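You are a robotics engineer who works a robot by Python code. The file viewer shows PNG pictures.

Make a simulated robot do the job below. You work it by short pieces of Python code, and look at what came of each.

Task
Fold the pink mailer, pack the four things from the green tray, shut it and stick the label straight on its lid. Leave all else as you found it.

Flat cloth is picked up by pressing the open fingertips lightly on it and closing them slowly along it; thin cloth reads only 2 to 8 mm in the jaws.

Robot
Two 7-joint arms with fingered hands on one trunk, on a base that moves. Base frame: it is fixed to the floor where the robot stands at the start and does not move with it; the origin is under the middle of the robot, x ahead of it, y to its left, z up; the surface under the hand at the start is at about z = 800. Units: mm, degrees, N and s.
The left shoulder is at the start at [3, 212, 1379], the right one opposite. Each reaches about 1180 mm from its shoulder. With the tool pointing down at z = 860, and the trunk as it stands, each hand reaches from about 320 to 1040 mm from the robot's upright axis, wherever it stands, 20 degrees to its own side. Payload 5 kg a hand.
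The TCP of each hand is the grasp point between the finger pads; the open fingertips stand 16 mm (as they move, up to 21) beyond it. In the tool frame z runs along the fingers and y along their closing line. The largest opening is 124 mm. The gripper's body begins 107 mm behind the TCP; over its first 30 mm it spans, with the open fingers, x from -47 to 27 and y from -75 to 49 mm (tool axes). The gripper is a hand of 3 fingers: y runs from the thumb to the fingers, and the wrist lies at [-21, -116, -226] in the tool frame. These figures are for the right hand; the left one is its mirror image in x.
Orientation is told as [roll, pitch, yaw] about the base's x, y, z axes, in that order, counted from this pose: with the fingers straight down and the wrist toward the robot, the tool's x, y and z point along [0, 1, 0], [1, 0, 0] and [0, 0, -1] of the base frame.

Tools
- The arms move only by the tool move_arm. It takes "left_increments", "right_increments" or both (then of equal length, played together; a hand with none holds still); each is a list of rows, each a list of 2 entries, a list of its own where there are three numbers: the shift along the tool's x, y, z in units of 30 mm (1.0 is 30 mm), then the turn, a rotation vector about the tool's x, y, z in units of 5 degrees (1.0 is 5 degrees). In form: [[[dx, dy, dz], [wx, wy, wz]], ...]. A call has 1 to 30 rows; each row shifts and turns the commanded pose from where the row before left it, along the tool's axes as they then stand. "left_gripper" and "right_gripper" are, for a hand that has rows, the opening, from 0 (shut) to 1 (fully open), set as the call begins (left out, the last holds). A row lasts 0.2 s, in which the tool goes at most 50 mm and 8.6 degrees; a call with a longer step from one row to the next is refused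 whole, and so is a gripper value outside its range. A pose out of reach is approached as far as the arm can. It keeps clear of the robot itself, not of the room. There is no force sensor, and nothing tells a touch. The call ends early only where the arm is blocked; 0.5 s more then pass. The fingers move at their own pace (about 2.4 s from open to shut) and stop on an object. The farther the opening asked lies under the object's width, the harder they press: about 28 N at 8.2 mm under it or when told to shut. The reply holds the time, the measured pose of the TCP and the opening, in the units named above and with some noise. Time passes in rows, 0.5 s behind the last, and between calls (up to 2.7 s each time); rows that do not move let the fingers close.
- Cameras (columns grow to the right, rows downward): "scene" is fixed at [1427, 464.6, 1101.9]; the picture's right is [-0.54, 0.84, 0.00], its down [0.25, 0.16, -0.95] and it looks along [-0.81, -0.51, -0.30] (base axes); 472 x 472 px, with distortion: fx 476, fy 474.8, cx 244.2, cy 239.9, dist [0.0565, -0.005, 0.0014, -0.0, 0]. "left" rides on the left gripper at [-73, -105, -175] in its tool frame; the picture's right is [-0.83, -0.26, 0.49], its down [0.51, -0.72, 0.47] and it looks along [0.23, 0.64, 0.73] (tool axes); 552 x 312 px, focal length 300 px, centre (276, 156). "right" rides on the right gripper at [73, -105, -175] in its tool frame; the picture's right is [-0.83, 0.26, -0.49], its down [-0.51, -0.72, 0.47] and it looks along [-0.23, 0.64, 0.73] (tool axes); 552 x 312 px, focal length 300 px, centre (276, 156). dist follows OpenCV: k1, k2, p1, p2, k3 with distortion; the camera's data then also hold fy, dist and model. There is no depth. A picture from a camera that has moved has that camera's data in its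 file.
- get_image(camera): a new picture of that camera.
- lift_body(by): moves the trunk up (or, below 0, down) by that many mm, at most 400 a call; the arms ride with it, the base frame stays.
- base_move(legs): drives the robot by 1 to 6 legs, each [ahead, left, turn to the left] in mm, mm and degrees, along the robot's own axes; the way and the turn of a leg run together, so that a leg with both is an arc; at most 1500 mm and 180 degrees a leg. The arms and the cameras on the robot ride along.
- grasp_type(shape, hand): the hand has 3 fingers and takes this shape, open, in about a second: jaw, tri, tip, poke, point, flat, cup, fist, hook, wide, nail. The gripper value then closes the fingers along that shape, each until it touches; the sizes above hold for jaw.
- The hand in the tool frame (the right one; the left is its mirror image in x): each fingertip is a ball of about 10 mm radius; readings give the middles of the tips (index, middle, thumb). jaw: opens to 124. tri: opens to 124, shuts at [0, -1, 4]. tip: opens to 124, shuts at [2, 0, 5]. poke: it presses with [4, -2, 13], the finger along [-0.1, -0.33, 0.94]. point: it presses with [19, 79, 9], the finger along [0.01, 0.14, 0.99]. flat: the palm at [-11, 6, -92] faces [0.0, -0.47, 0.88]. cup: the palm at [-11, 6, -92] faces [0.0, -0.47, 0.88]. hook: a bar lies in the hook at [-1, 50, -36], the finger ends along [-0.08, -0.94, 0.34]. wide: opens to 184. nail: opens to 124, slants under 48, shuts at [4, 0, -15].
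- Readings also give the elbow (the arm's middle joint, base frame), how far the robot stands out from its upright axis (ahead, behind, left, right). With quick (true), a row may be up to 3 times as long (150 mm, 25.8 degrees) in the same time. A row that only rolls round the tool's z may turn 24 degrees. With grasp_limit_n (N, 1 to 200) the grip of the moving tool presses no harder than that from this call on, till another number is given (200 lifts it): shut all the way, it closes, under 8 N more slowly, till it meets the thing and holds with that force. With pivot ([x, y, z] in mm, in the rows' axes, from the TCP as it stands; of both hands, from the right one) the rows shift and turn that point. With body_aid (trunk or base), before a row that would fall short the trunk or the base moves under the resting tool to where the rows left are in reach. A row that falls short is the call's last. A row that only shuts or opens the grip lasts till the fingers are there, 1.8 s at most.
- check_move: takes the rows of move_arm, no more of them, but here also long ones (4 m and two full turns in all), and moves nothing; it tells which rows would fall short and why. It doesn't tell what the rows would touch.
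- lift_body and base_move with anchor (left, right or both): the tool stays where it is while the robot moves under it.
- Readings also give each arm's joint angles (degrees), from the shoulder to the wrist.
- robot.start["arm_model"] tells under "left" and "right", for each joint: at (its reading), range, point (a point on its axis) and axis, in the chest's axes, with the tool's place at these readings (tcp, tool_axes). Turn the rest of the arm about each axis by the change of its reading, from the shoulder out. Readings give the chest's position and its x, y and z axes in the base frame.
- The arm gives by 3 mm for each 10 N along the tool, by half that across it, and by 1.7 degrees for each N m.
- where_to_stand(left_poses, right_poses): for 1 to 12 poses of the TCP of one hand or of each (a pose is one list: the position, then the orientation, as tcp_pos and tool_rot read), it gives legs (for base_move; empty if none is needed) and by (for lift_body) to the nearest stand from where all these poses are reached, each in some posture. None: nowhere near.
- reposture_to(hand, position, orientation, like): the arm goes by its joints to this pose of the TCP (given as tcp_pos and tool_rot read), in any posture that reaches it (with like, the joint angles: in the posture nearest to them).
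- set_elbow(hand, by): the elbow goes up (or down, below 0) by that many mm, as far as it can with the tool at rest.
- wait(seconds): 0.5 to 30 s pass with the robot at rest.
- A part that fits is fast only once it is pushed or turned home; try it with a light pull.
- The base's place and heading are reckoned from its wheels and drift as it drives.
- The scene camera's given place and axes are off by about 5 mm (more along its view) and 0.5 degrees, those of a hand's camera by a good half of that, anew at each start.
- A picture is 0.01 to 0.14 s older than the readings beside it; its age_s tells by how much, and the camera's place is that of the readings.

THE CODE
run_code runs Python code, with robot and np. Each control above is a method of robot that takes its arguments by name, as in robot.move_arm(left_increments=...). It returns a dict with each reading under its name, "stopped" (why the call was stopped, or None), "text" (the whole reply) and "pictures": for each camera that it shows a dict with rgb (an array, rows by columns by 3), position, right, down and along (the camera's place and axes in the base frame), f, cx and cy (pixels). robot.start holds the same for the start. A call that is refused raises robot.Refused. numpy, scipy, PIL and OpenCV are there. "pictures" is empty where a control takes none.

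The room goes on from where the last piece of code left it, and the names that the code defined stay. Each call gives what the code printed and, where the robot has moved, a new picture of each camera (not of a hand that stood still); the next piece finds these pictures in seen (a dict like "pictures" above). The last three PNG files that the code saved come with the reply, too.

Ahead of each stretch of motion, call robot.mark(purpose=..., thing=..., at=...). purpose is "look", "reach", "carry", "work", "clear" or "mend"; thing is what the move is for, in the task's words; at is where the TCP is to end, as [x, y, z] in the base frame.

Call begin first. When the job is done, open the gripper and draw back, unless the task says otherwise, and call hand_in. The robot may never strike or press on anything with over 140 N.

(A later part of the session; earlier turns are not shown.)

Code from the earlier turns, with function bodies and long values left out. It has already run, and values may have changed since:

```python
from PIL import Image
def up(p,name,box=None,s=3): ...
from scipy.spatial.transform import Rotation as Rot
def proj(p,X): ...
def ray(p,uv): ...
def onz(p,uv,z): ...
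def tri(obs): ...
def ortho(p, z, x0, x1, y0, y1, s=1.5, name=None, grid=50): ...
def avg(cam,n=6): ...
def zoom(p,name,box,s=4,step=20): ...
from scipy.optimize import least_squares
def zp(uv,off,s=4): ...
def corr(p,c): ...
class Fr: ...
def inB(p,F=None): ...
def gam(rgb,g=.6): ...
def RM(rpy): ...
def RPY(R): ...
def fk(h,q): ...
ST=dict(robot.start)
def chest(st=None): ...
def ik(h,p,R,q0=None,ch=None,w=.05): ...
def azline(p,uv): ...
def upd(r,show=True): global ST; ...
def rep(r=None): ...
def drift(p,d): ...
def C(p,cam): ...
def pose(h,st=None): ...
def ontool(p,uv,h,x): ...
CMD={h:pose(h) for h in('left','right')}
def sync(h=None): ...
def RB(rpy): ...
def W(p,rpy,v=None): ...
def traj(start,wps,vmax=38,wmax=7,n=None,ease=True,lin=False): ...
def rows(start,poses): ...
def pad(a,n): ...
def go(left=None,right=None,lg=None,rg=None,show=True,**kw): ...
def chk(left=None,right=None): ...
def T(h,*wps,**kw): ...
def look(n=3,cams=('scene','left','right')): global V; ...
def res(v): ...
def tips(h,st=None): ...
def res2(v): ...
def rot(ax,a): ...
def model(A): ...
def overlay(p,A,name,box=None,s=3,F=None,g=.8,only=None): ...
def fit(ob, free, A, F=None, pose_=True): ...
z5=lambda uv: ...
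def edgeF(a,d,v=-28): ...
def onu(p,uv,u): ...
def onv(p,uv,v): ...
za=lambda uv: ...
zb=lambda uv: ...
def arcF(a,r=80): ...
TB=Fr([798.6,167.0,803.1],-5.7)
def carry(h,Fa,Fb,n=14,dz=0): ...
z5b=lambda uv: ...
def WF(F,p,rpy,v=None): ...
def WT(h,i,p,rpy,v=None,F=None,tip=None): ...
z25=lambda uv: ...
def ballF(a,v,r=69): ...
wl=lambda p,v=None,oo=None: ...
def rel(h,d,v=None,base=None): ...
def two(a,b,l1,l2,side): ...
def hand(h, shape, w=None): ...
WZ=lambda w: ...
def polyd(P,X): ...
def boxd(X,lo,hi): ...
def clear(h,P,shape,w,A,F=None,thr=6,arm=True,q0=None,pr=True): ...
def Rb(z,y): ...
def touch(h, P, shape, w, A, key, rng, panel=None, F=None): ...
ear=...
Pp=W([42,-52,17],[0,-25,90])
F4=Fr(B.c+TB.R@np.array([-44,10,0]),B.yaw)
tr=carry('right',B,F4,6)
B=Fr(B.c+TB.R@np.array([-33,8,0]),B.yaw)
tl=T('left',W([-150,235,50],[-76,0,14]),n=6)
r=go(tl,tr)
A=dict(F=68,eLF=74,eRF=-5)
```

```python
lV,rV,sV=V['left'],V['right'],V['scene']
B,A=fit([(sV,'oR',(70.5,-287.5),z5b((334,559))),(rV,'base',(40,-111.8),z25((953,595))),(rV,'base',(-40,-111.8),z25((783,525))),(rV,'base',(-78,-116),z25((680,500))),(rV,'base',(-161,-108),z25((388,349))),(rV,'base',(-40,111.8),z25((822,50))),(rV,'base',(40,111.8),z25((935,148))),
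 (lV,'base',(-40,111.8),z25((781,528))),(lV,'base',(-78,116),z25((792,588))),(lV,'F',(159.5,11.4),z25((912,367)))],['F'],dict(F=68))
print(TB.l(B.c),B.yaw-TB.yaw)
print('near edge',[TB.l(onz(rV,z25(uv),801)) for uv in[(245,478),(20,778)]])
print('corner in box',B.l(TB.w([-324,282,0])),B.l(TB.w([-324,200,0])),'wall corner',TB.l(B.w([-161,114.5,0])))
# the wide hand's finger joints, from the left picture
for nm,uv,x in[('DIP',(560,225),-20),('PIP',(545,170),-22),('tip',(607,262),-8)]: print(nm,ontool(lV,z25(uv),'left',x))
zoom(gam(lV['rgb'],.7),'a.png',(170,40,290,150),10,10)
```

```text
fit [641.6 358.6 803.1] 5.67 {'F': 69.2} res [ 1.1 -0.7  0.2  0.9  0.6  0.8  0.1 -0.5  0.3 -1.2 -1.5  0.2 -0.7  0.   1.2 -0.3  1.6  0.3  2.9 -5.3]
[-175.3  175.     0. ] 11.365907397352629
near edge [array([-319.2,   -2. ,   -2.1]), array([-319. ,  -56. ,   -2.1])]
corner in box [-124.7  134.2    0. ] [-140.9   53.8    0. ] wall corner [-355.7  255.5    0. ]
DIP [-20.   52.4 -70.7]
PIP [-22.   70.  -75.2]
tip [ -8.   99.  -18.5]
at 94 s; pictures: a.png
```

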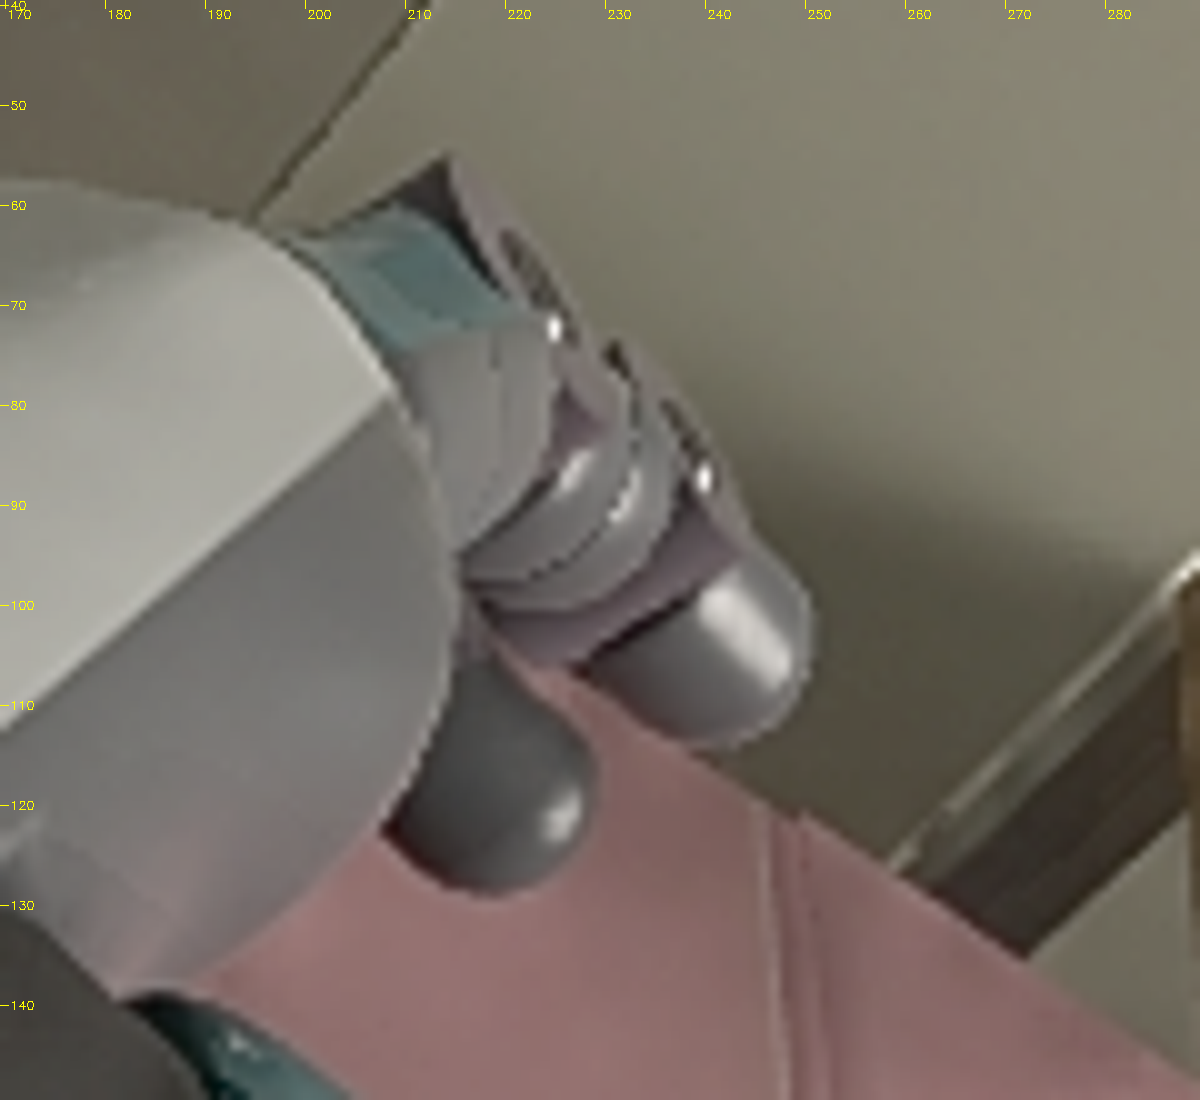

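```python
A=dict(F=69,eLF=74,eRF=-5)
WL=110; tipW=[-8.3,WL/2+9.5,3]
def Rh(yaw,tilt,pitch=0,s=1):
    # hand from the side s (+1 left, -1 right): z toward the box, y ahead; tilt: z down; yaw: z ahead; pitch: y down
    return rot((0,1,0),pitch)@rot((0,0,1),s*yaw)@RM([-s*(90-tilt),0,0])
def ballK(a,v,r): a=np.radians(a); return [-78-r*np.cos(a)-11.5*np.sin(a),v,-1.3+r*np.sin(a)-11.5*np.cos(a)]
wk=lambda p,R,v=None:WT('left',0,p,R,v,tip=tipW)
app=[([-120,250,40],Rh(18,8)),([-150,235,-5],Rh(22,-4)),([-153,200,-20],Rh(24,-8)),([-153,140,-19],Rh(24,-8)),([-153,90,-18],Rh(24,-8))]
q=None
for p,R in app: print(p,end=' '); q=clear('left',wk(p,R),'wide',WL,A,q0=q,thr=8)
fold=[(0,74,Rh(24,-8)),(20,74,Rh(24,-4)),(45,73,Rh(24,2)),(70,72,Rh(24,10)),(95,71,Rh(24,16,8)),(118,70,Rh(24,20,22)),(134,70,Rh(24,22,34))]
for a,r_,R in fold:
    Pz=wk(ballK(a,90,r_),R); t=touch('left',Pz,'wide',WL,A,'K',range(a-10,170,1)); K=t[0] if t else a
    print(a,t,end=' '); q=clear('left',Pz,'wide',WL,{**A,'K':K,'lid':-max(0,K-124)*1.7},q0=q)
```

```text
[-120, 250, 40]     q [-30, 6, 27, 107, 113, -52, -17] e 0.0 elbTB [-974, 291, 177]
[-150, 235, -5] wL:t3 1    q [-27, -2, 29, 96, 123, -61, -27] e 0.0 elbTB [-949, 223, 160]
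[-153, 200, -20]     q [-25, -7, 28, 93, 125, -63, -31] e 0.0 elbTB [-934, 186, 155]
[-153, 140, -19] eLR:i3 8    q [-26, -11, 24, 96, 122, -61, -33] e 0.0 elbTB [-934, 148, 162]
[-153, 90, -18] K:i2 8,i3 7    q [-27, -14, 22, 97, 120, -59, -35] e 0.0 elbTB [-931, 118, 169]
0 (-2, 'i3') K:i2 0,i3 -1 | lid:i2 2,i3 2,t1 1,t2 4,t3 2 | tuck:t1 2 | eLR:i1 6,i2 0,i3 2 | wL:i1 3,i2 2,i3 4,t1 3,palm 3    q [-27, -14, 22, 98, 120, -59, -35] e 0.0 elbTB [-933, 117, 170]
20 (18, 'i3') K:i2 -1,i3 -1 | lid:i2 2,i3 3 | eLR:i1 6,i2 -1,i3 1 | wL:i2 2,i3 4    q [-30, -14, 20, 105, 115, -54, -31] e 0.0 elbTB [-953, 117, 182]
45 (44, 'i2') K:i2 -1,i3 0 | lid:i2 3,i3 4 | eLR:i2 -1,i3 1 | wL:i2 3,i3 5    q [-32, -13, 18, 113, 107, -47, -24] e 0.0 elbTB [-970, 127, 189]
70 (70, 'i2') K:i2 -0,i3 1 | lid:i2 3,i3 5 | eLR:i2 -0,i3 2 | wL:i2 3,i3 5    q [-32, -11, 16, 120, 92, -42, -13] e 0.0 elbTB [-972, 142, 187]
95 (94, 'i2') K:i2 -1,i3 -1,m2 3,m3 4 | lid:i2 1,i3 3 | eLR:i2 -1,i3 1,m2 3,m3 5 | wL:i2 1,i3 3    q [-27, -15, 19, 127, 62, -50, 13] e 0.1 elbTB [-933, 115, 171]
118 (118, 'i3') K:i2 0,i3 -0,m2 2,m3 1 | lid:i2 2,i3 4 | eLR:i2 1,i3 3,m2 1,m3 3 | wL:i2 3,i3 5    q [-18, -16, 20, 132, 39, -69, 34] e 0.1 elbTB [-864, 114, 140]
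134 (134, 'm3') K:i2 1,i3 -0,m2 1,m3 -1 | lid:i2 2,i3 4 | eLR:i2 1,i3 3,m2 0,m3 2 | wL:i2 2,i3 4    q [-9, -13, 19, 132, 29, -86, 46] e 0.0 elbTB [-800, 141, 116]
at 94 s; pictures: none, as the robot has not moved
```

```python
tl=T('left',*[wk(p,R) for p,R in app],*[wk(ballK(a,90,r_),R) for a,r_,R in fold]); print(len(tl)); chk(tl)
tr=T('right',rel('right',[10,0,35]),W([42,-62,82],[0,-25,90])); chk(None,tr)
```

```text
17
every row is in reach
left fingertips at the last pose, as now bent (base frame): [[618.0, 478.0, 853.0], [602.0, 484.0, 836.0], [468.0, 382.0, 950.0]]
every row is in reach
right fingertips at the last pose, as now bent (base frame): [[664.0, 391.0, 961.0], [693.0, 409.0, 961.0], [634.0, 332.0, 966.0]]
at 94 s; pictures: scene
```

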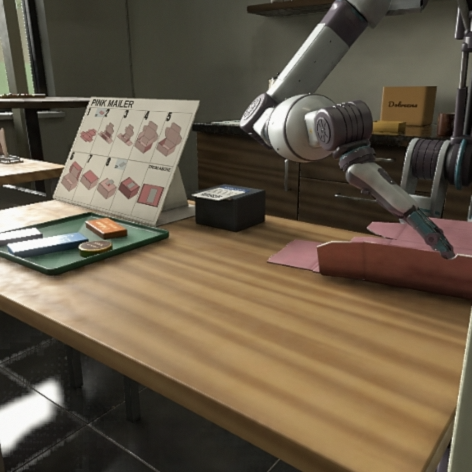

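```python
robot.mark(purpose='reach',thing='pink mailer: back wall (left hand) and base (right hand)',at=wk([-153,90,-18],Rh(24,-8))[0].tolist())
tl=T('left',wk([-115,265,45],Rh(18,8)),wk([-150,265,-2],Rh(22,-4),22),wk([-153,225,-20],Rh(24,-8),18))
tr=T('right',rel('right',[10,0,35],20),W([42,-62,82],[0,-25,90]))
go(tl,tr,lg=WL/184,show=False)
upd(robot.grasp_type(shape='jaw',hand='right'),False)
tr=T('right',W([42,-58,52],[0,-25,90],3.2),W([42,-52,27],[0,-25,90],6),W([42,-52,16],[0,-25,90],3.5))
tl=T('left',wk([-153,140,-19],Rh(24,-8)),wk([-153,90,-18],Rh(24,-8)),n=len(tr))
r=go(tl,tr,rg=0.02); print(r['left_fingertips'],B.l(tips('left')),B.l(tips('right')),r['left_joint angles'])
look(2)
overlay(V['left'],A,'b.png',None,2.5);overlay(V['right'],A,'c.png',None,2.5)
```

```text
t 103.0 stopped None
left B [-208.8   61.2  -27.2] rpy [-98.1  -0.4  24.3] w 109.0 elb [-769.1  194.2  173.1] err [ 3.9 -4.3 -0.6]
right B [ 41.4 -52.8  18.3] rpy [  0.2 -24.9  89.7] w 5.6 elb [-341.2 -436.1  194.4] err [-0.6 -0.8  2.3]
[[-7.5, 64.1, 5.2], [14.8, 64.4, 4.9], [-1.1, -66.5, 2.4]] [[-148.7   83.8  -18.6]
 [-147.1   81.4  -40.7]
 [-268.5   31.7  -26.2]] [[ 33.7 -43.4  18.4]
 [ 56.6 -42.9  19. ]
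 [ 40.5 -61.2  13.8]] [-30.2, -1.2, 7.4, 96.6, 139.8, -47.1, -47.9]
at 103 s; pictures: scene, right, left, b.png, c.png
```

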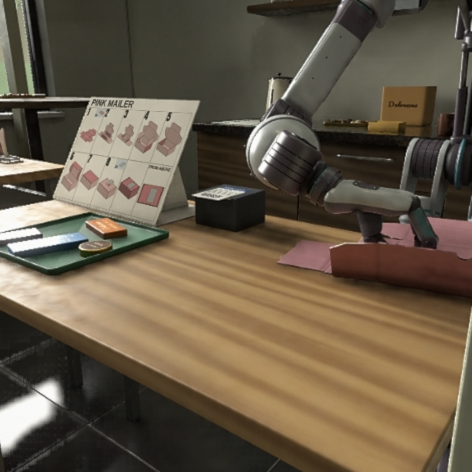

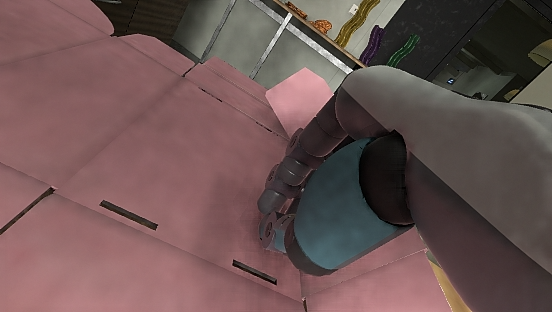

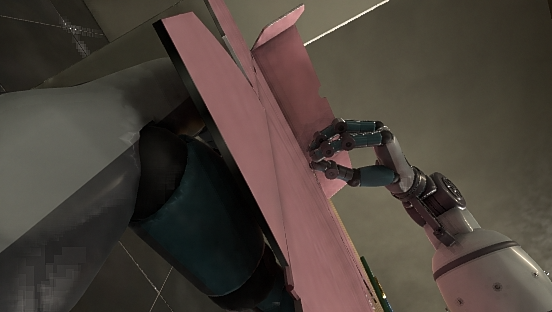

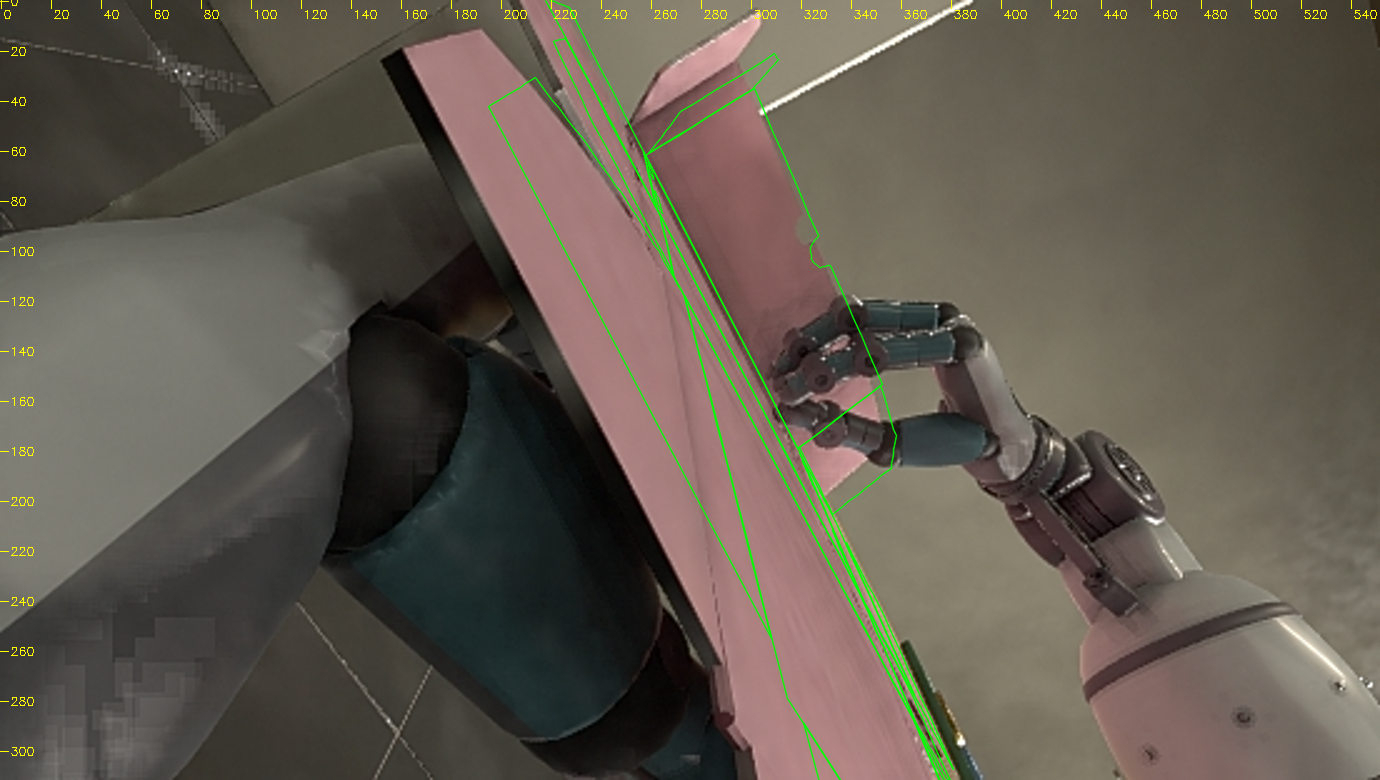

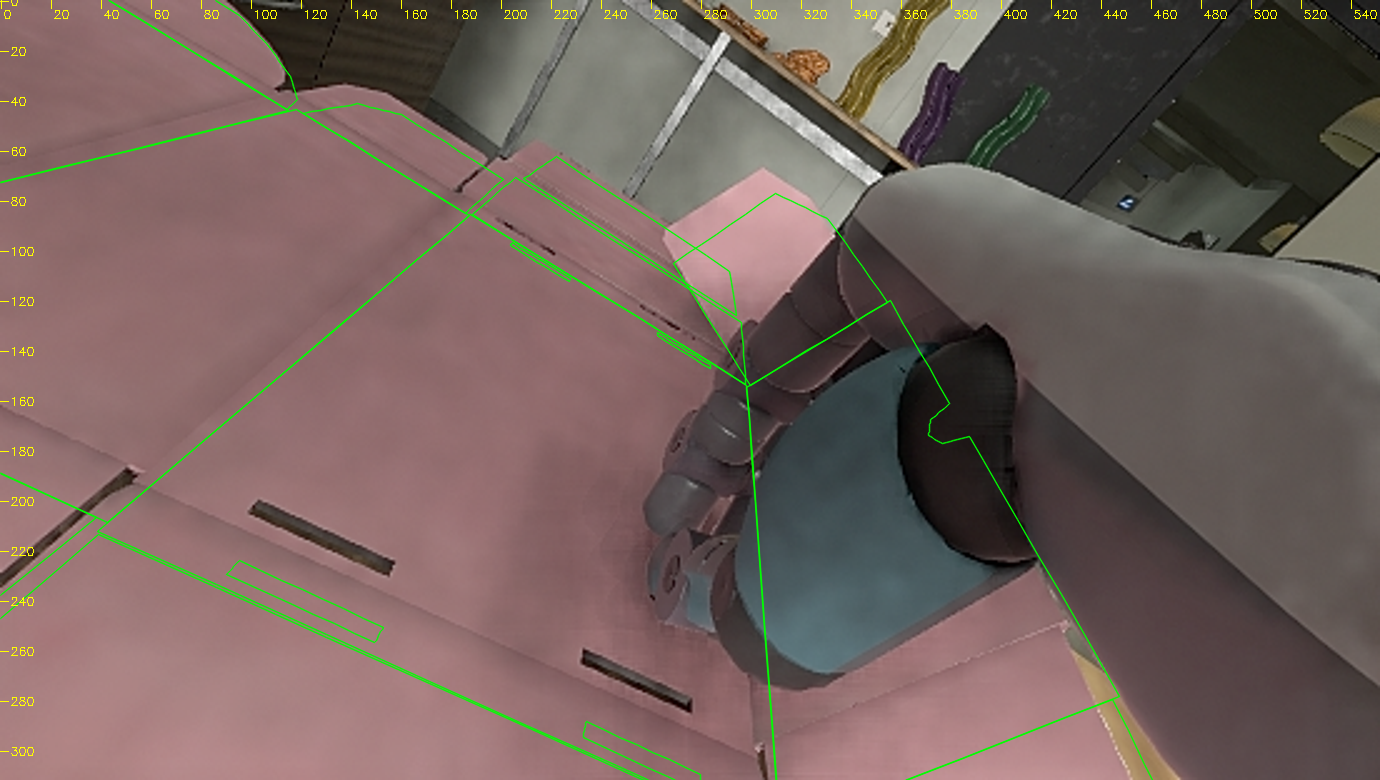

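```python
lV,rV,sV=V['left'],V['right'],V['scene']
B,A=fit([(rV,'base',(40,-111.8),z25((636,681))),(rV,'base',(-40,-111.8),z25((322,538))),(rV,'base',(-78,-116),z25((135,474))),(rV,'base',(-40,111.8),z25((529,238))),(rV,'base',(40,111.8),z25((657,314))),(rV,'base',(-78,116),z25((459,190))),(rV,'base',(78,-116),z25((760,748))),
 (lV,'F',(159.5,114.5),z25((737,60))),(lV,'F',(159.5,11.4),z25((806,213))),(rV,'eLF',(141,186.5),z25((763,168)))],['F','eLF'],A)
print(TB.l(B.c),B.yaw-TB.yaw, B.l(tips('left')),B.l(tips('right')),'corner',B.l(TB.w([-321,282,0])))
overlay(V['left'],A,'b.png',None,2.5);overlay(V['right'],A,'c.png',None,2.5)
```

```text
fit [630.9 375.3 803.1] 7.84 {'F': 65.1, 'eLF': 75.3} res [-0.5 -0.6  0.8  0.7 -0.6 -0.9 -2.  -0.2  2.8  3.2 -2.   0.6  0.   0.7  0.3 -1.9 -0.8 -1.3 -0.2  1. ]
[-187.5  190.7    0. ] 13.542998716712518 [[-137.2   71.3  -18.6]
 [-135.7   68.9  -40.7]
 [-258.8   23.8  -26.2]] [[ 40.3 -62.8  18.4]
 [ 63.2 -63.1  19. ]
 [ 46.4 -80.7  13.8]] corner [-108.4  120.1    0. ]
at 103 s; pictures: b.png, c.png
```

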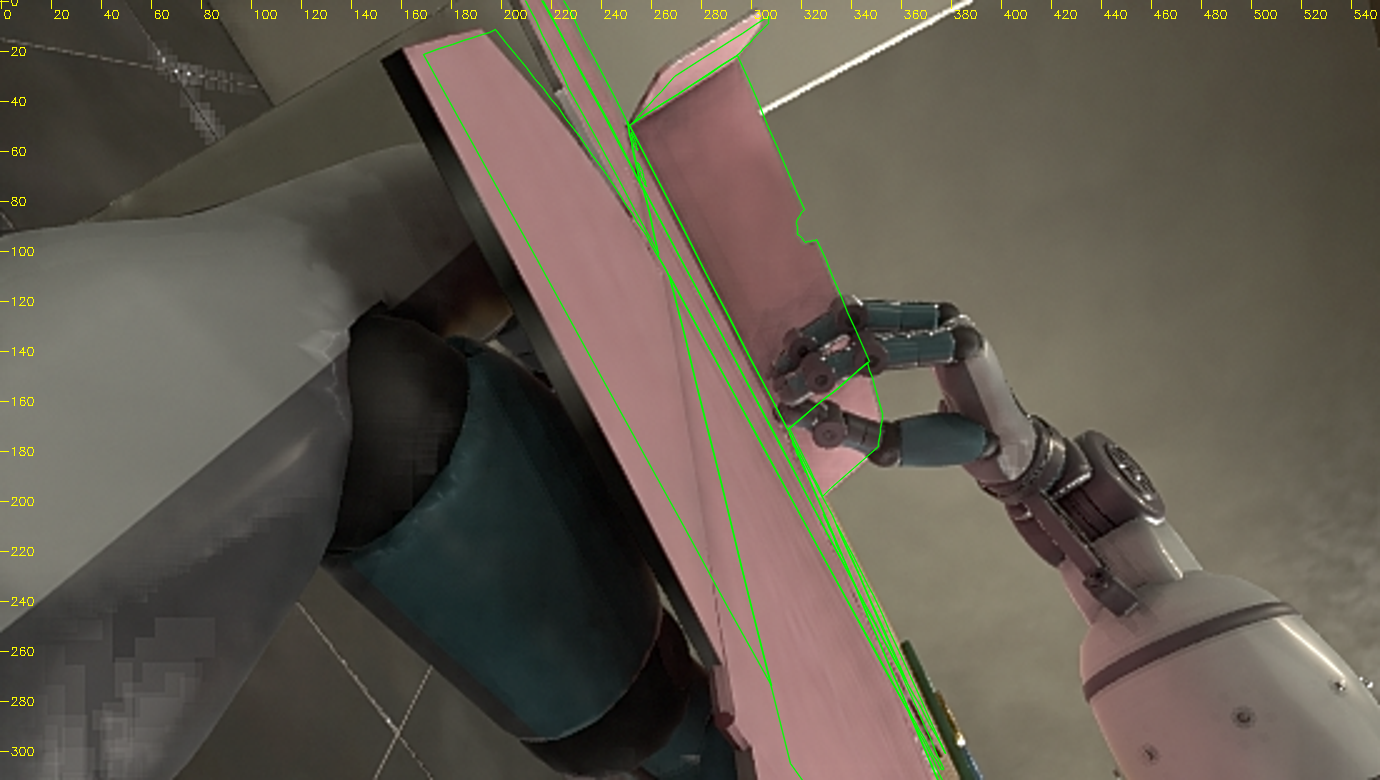

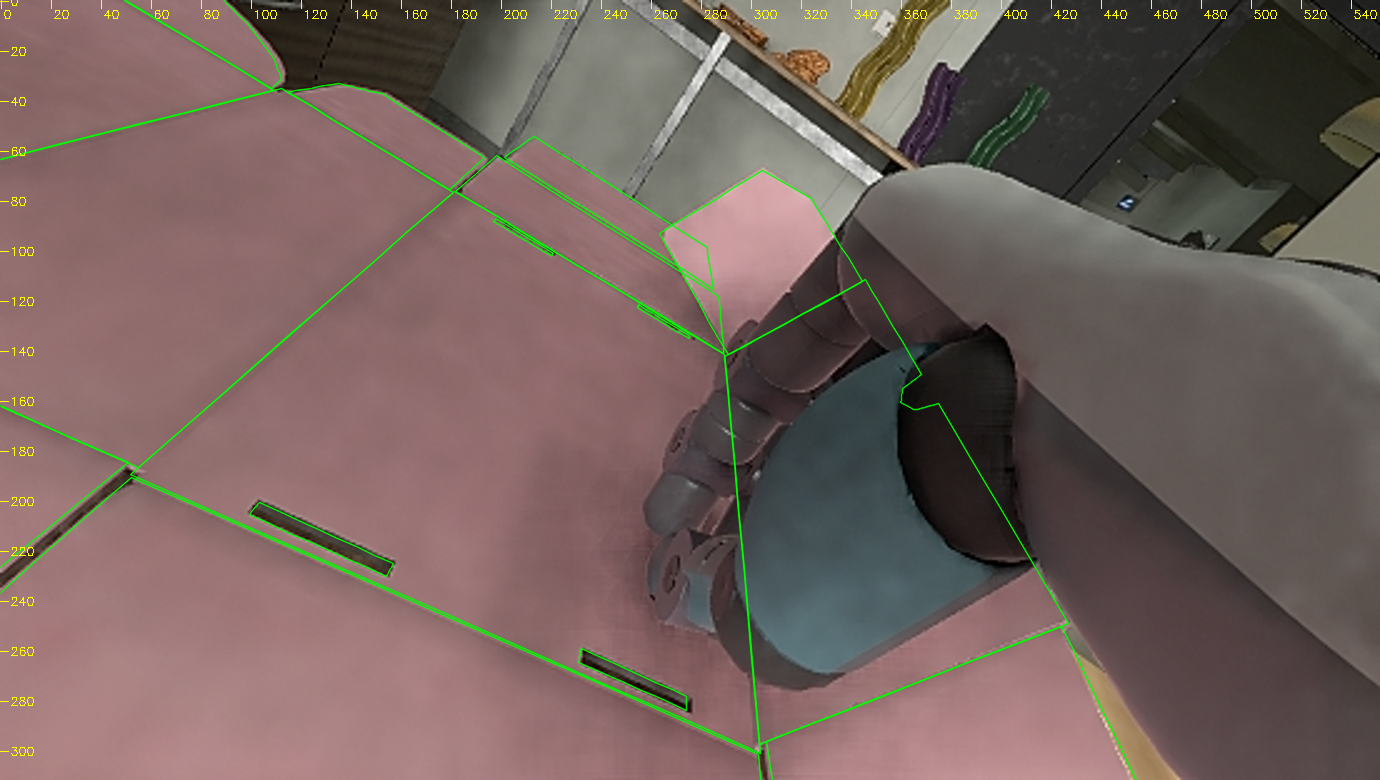

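```python
sync('left'); tipW=[-7.5,64.1,5.2]
robot.mark(purpose='work',thing='pink mailer: fold the back wall up',at=wk(ballK(134,82,69),Rh(24,22,34))[0].tolist())
tl=T('left',wk([-146,76,-17],Rh(23,-8),4),wk(ballK(4,80,70),Rh(24,-8),5),wk(ballK(20,82,71),Rh(24,-4),10),wk(ballK(45,82,71),Rh(24,2),12),wk(ballK(72,82,71),Rh(24,10),12))
tr=T('right',rel('right',[0,0,-4],2))
r=go(tl,tr); print(B.l(tips('left')),B.l(tips('right')),r['left_joint angles'])
look(2); A.update(K=72)
overlay(V['left'],A,'b.png',None,2.5);overlay(V['right'],A,'c.png',None,2.5);overlay(V['scene'],A,'a.png',(200,60,472,330),4)
```

```text
t 106.1 stopped None
left B [-177.6   63.9   56.6] rpy [-79.9   0.6  24.4] w 109.3 elb [-775.7  338.4  222.4] err [-5.5  2.1  0.4]
right B [ 47.4 -71.8  23.6] rpy [ -0.1 -25.1  87.7] w 5.4 elb [-346.2 -440.7  190.2] err [-0.8 -0.1 11.6]
[[-116.8   84.4   63.1]
 [-118.2   88.3   40.5]
 [-237.1   34.1   58. ]] [[ 38.6 -59.8  24.4]
 [ 64.2 -60.2  24.2]
 [ 47.8 -79.   18.4]] [-38.0, 14.7, -1.1, 121.0, 127.9, -12.6, -36.0]
at 106 s; pictures: scene, right, left, b.png, c.png, a.png
```

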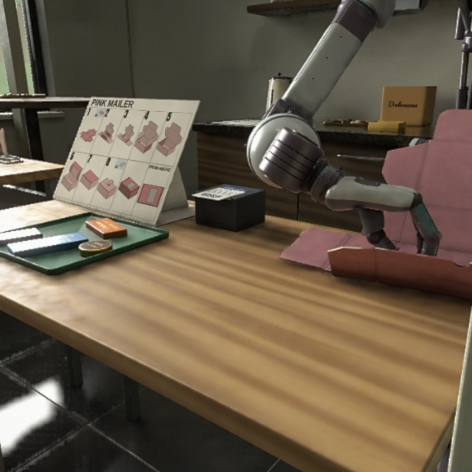

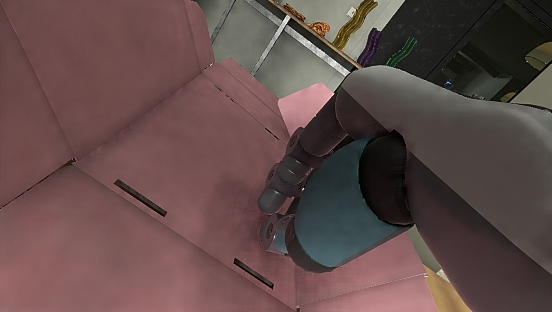

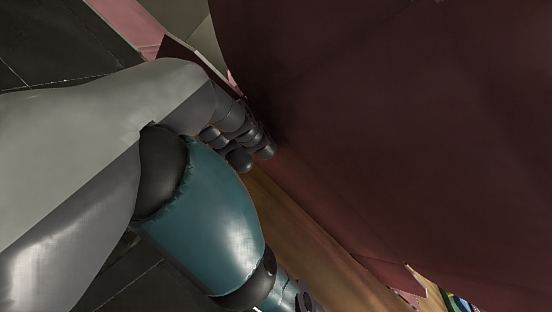

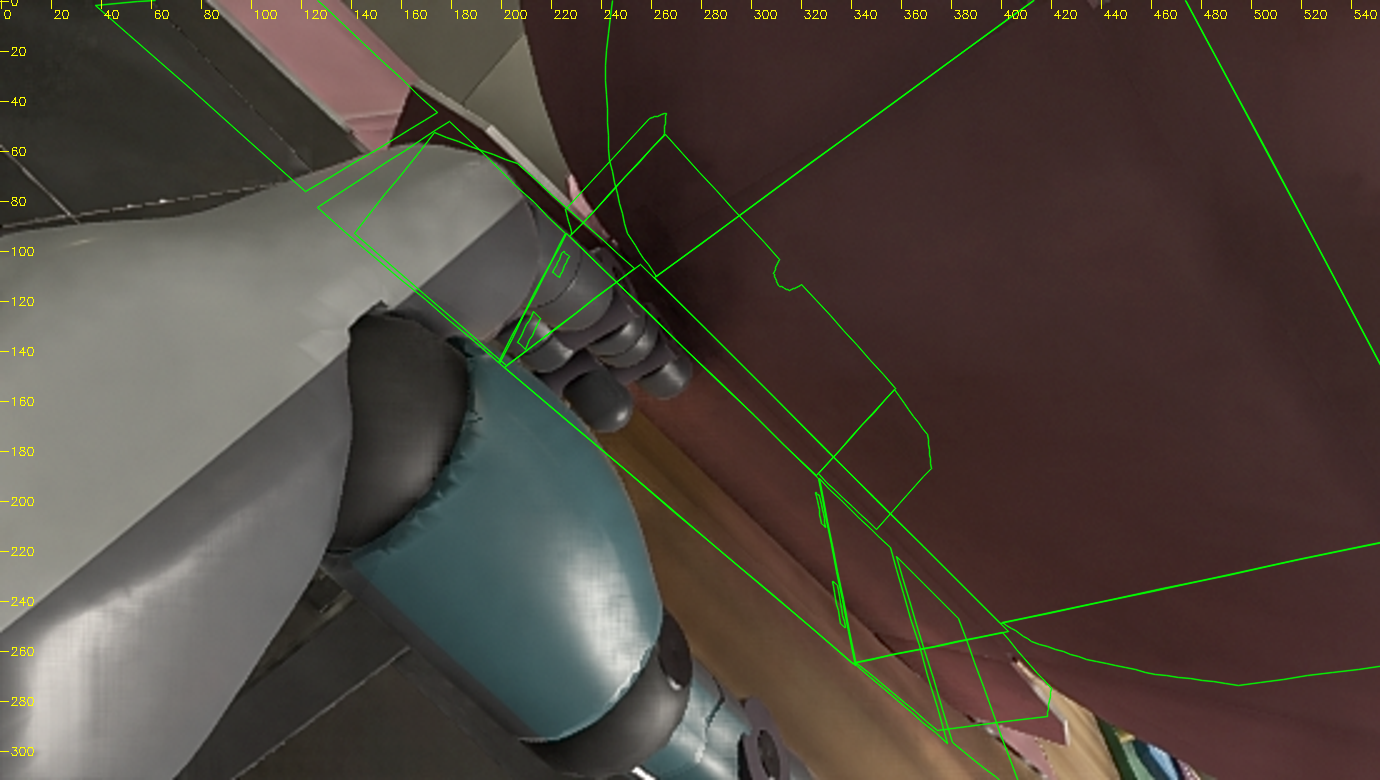

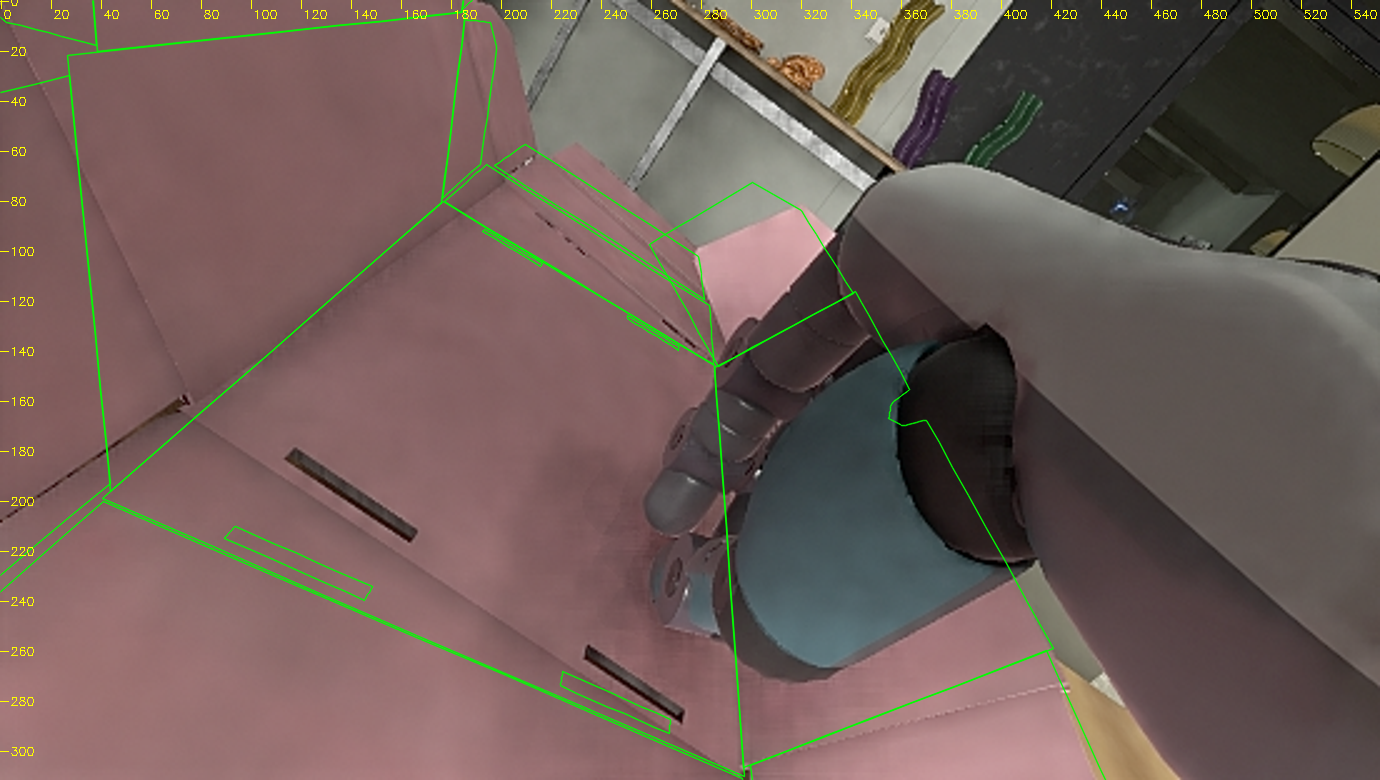

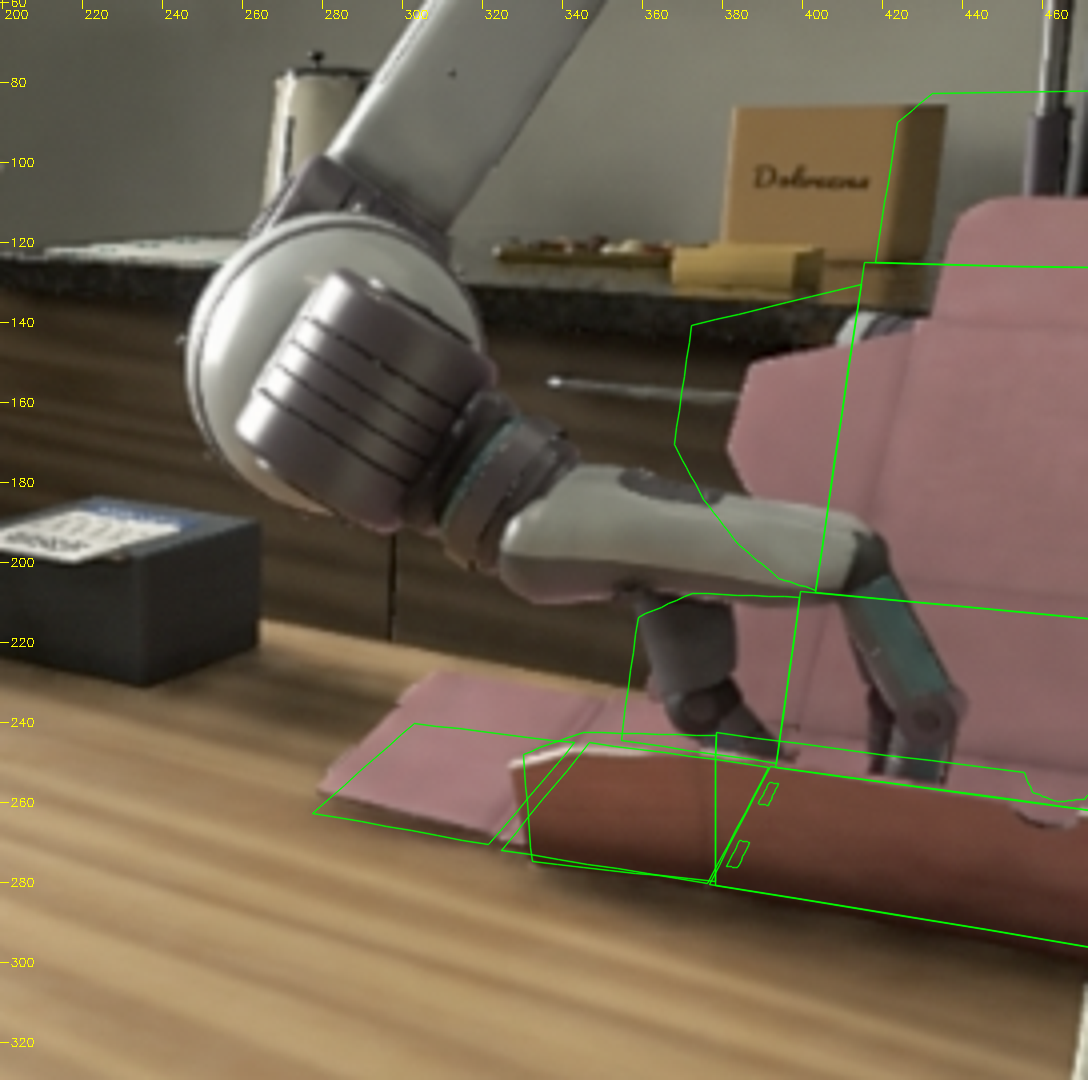

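```python
import inspect
look(6)
rep()
Image.fromarray(V['scene']['rgb']).resize((944,944),Image.BICUBIC).save('s.png')
zoom(V['left'],'l.png',(0,0,552,312),2.5,50)
zoom(V['right'],'r.png',(0,0,552,312),2.5,50)
print(ST.keys())
```

```text
t 106.1 stopped None
left B [-177.6   63.9   56.6] rpy [-79.9   0.6  24.4] w 109.3 elb [-775.7  338.4  222.4] err [-5.5  2.1  0.4]
right B [ 47.4 -71.8  23.6] rpy [ -0.1 -25.1  87.7] w 5.4 elb [-346.2 -440.7  190.2] err [-0.8 -0.1 11.6]
dict_keys(['stopped', 'text', 'time', 'left_tcp_pos', 'left_tool_rot', 'left_grip_width', 'left_shape', 'left_fingertips', 'left_joint angles', 'left_elbow', 'right_tcp_pos', 'right_tool_rot', 'right_grip_width', 'right_shape', 'right_fingertips', 'right_joint angles', 'right_elbow', 'trunk travel left (down, up)', 'robot x, y, heading', 'stands out', 'chest position', 'chest axes', 'pictures', 'arm_model', "left joints allow a turn about the tool's z of", "right joints allow a turn about the tool's z of"])
at 106 s; pictures: s.png, l.png, r.png
```

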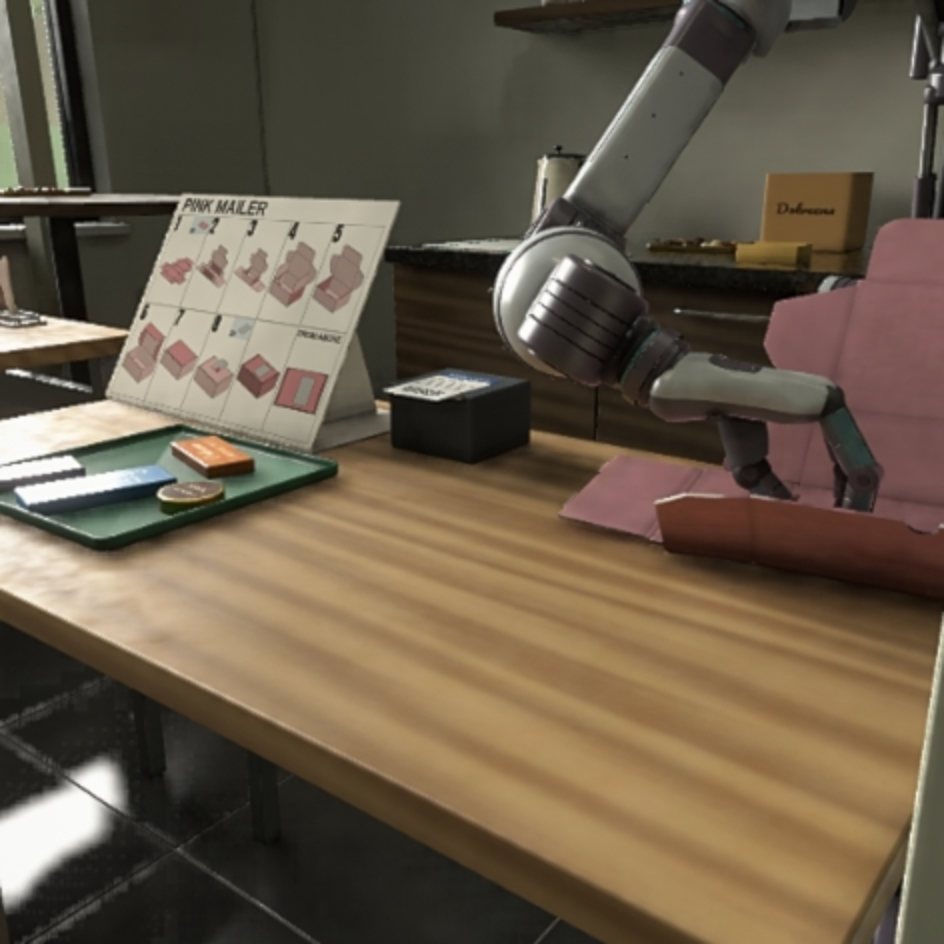

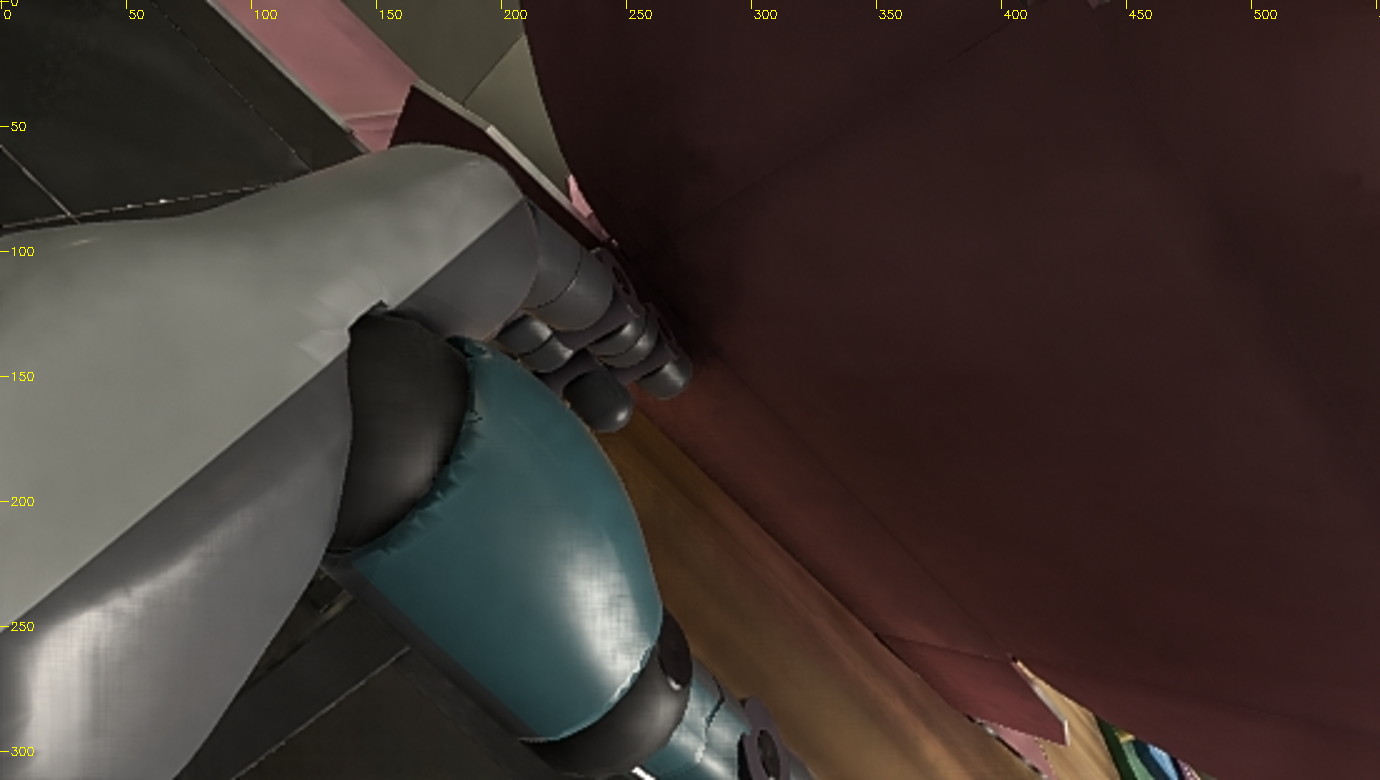

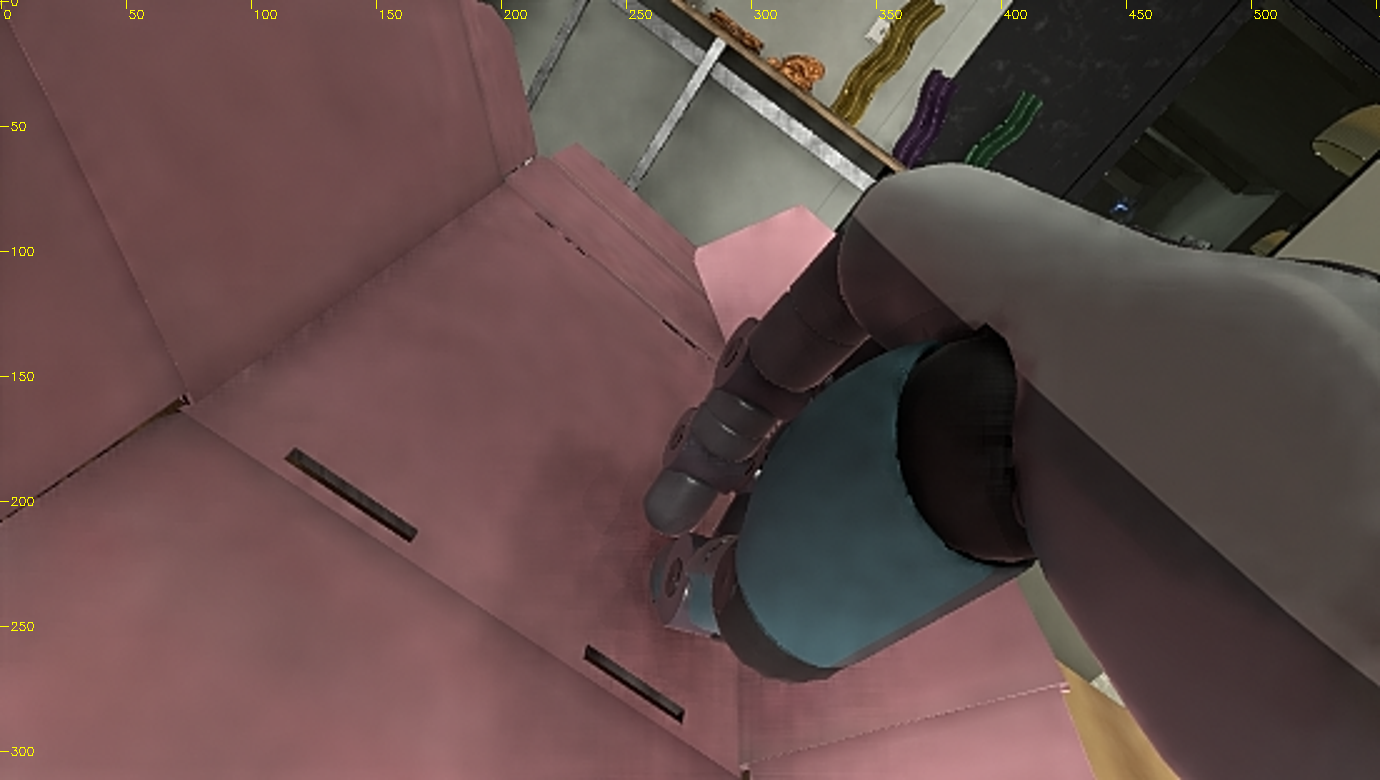

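```python
class Fr6:
    def __init__(s,c,R): s.c=np.array(c,float); s.R=np.array(R,float); s.yaw=float(np.degrees(np.arctan2(s.R[1,0],s.R[0,0])))
    def w(s,p): return np.asarray(p,float)@s.R.T+s.c
    def l(s,p): return (np.asarray(p,float)-s.c)@s.R
def fit6(ob,free,A,F=None,wz=.01,wt=.01):
    F=F or B
    def un(x):
        A2=dict(A); A2.update(dict(zip(free,x[6:]))); return Fr6(F.w(x[:3]),F.R@Rot.from_rotvec(np.radians(x[3:6])).as_matrix()),A2
    def f(x):
        F2,A2=un(x); fn=model(A2)[1]; fn['base']=lambda X:np.asarray(X,float)
        return np.r_[np.concatenate([proj(p,F2.w(fn[k](np.array([X[0],X[1],0.]))))-np.array(uv) for p,k,X,uv in ob]),x[:6]*[.01,.01,wz,wt,wt,.01]]
    s=least_squares(f,np.r_[[0]*6,[A.get(k,0) for k in free]]); F2,A2=un(s.x)
    print('fit6 shift',s.x[:3],'rot',s.x[3:6],{k:round(float(A2[k]),1) for k in free},'res',s.fun[:-6]); return F2,A2
sV,lV,rV=V['scene'],V['left'],V['right']; z2=lambda uv:zp(uv,(0,0),2)
ob=[(rV,'base',(-55.5,-111.8),z25((290,454))),(rV,'base',(-24.5,-111.8),z25((415,537))),(rV,'base',(24.5,-111.8),z25((587,652))),(rV,'base',(55.5,-111.8),z25((684,717))),
(rV,'base',(-55.5,111.8),z25((536,212))),(rV,'base',(-24.5,111.8),z25((586,256))),(rV,'base',(24.5,111.8),z25((662,320))),(rV,'base',(78,-116),z25((745,768))),(rV,'base',(-78,-116),z25((187,403))),
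(rV,'F',(159.5,-114.5),z25((1064,688))),(sV,'F',(159.5,-114.5),z2((745,497))),(sV,'F',(159.5,0),z2((922,520))),(sV,'tuck',(-314,-105),z2((866,281))),(sV,'wR',(-282,-181),z2((776,302))),(sV,'wR',(-225,-181),z2((764,345)))]
B6,A6=fit6(ob,['F','K','lid'],A)
overlay(rV,A6,'r.png',s=2.5,F=B6); overlay(sV,A6,'s.png',box=(240,90,472,320),s=4,F=B6); overlay(lV,A6,'l.png',s=2.5,F=B6,g=.6)
print(B6.l(tips('right')),B6.l(tips('left')))
print(B.l(B6.w([[78,117,0],[78,-117,0],[-78,117,0],[-78,-117,0]])))
```

```text
fit6 shift [ 9.5  5.7 10.5] rot [ 0.6  7.9 -3.7] {'F': 66.2, 'K': 45.2, 'lid': -10.8} res [ 1.2  0.8 -0.1  0.2 -0.9 -0.2 -1.5 -0.6  0.9  0.4  1.  -0.1  0.6 -0.3 -0.   2.  -1.5 -0.9  1.8 -0.6  3.5  0.   1.4  1.5 -1.5  0.   0.6 -0.1 -0.1  0.1]
[[ 31.  -63.4  18.7]
 [ 56.3 -62.2  22. ]
 [ 42.1 -81.9  14.3]] [[-137.    70.7   33.7]
 [-135.5   74.4   11. ]
 [-252.1   12.8   12.8]]
[[  94.1  117.5    0.4]
 [  79.  -116.    -0.9]
 [ -60.1  127.3   21.9]
 [ -75.2 -106.2   20.6]]
at 106 s; pictures: r.png, s.png, l.png
```

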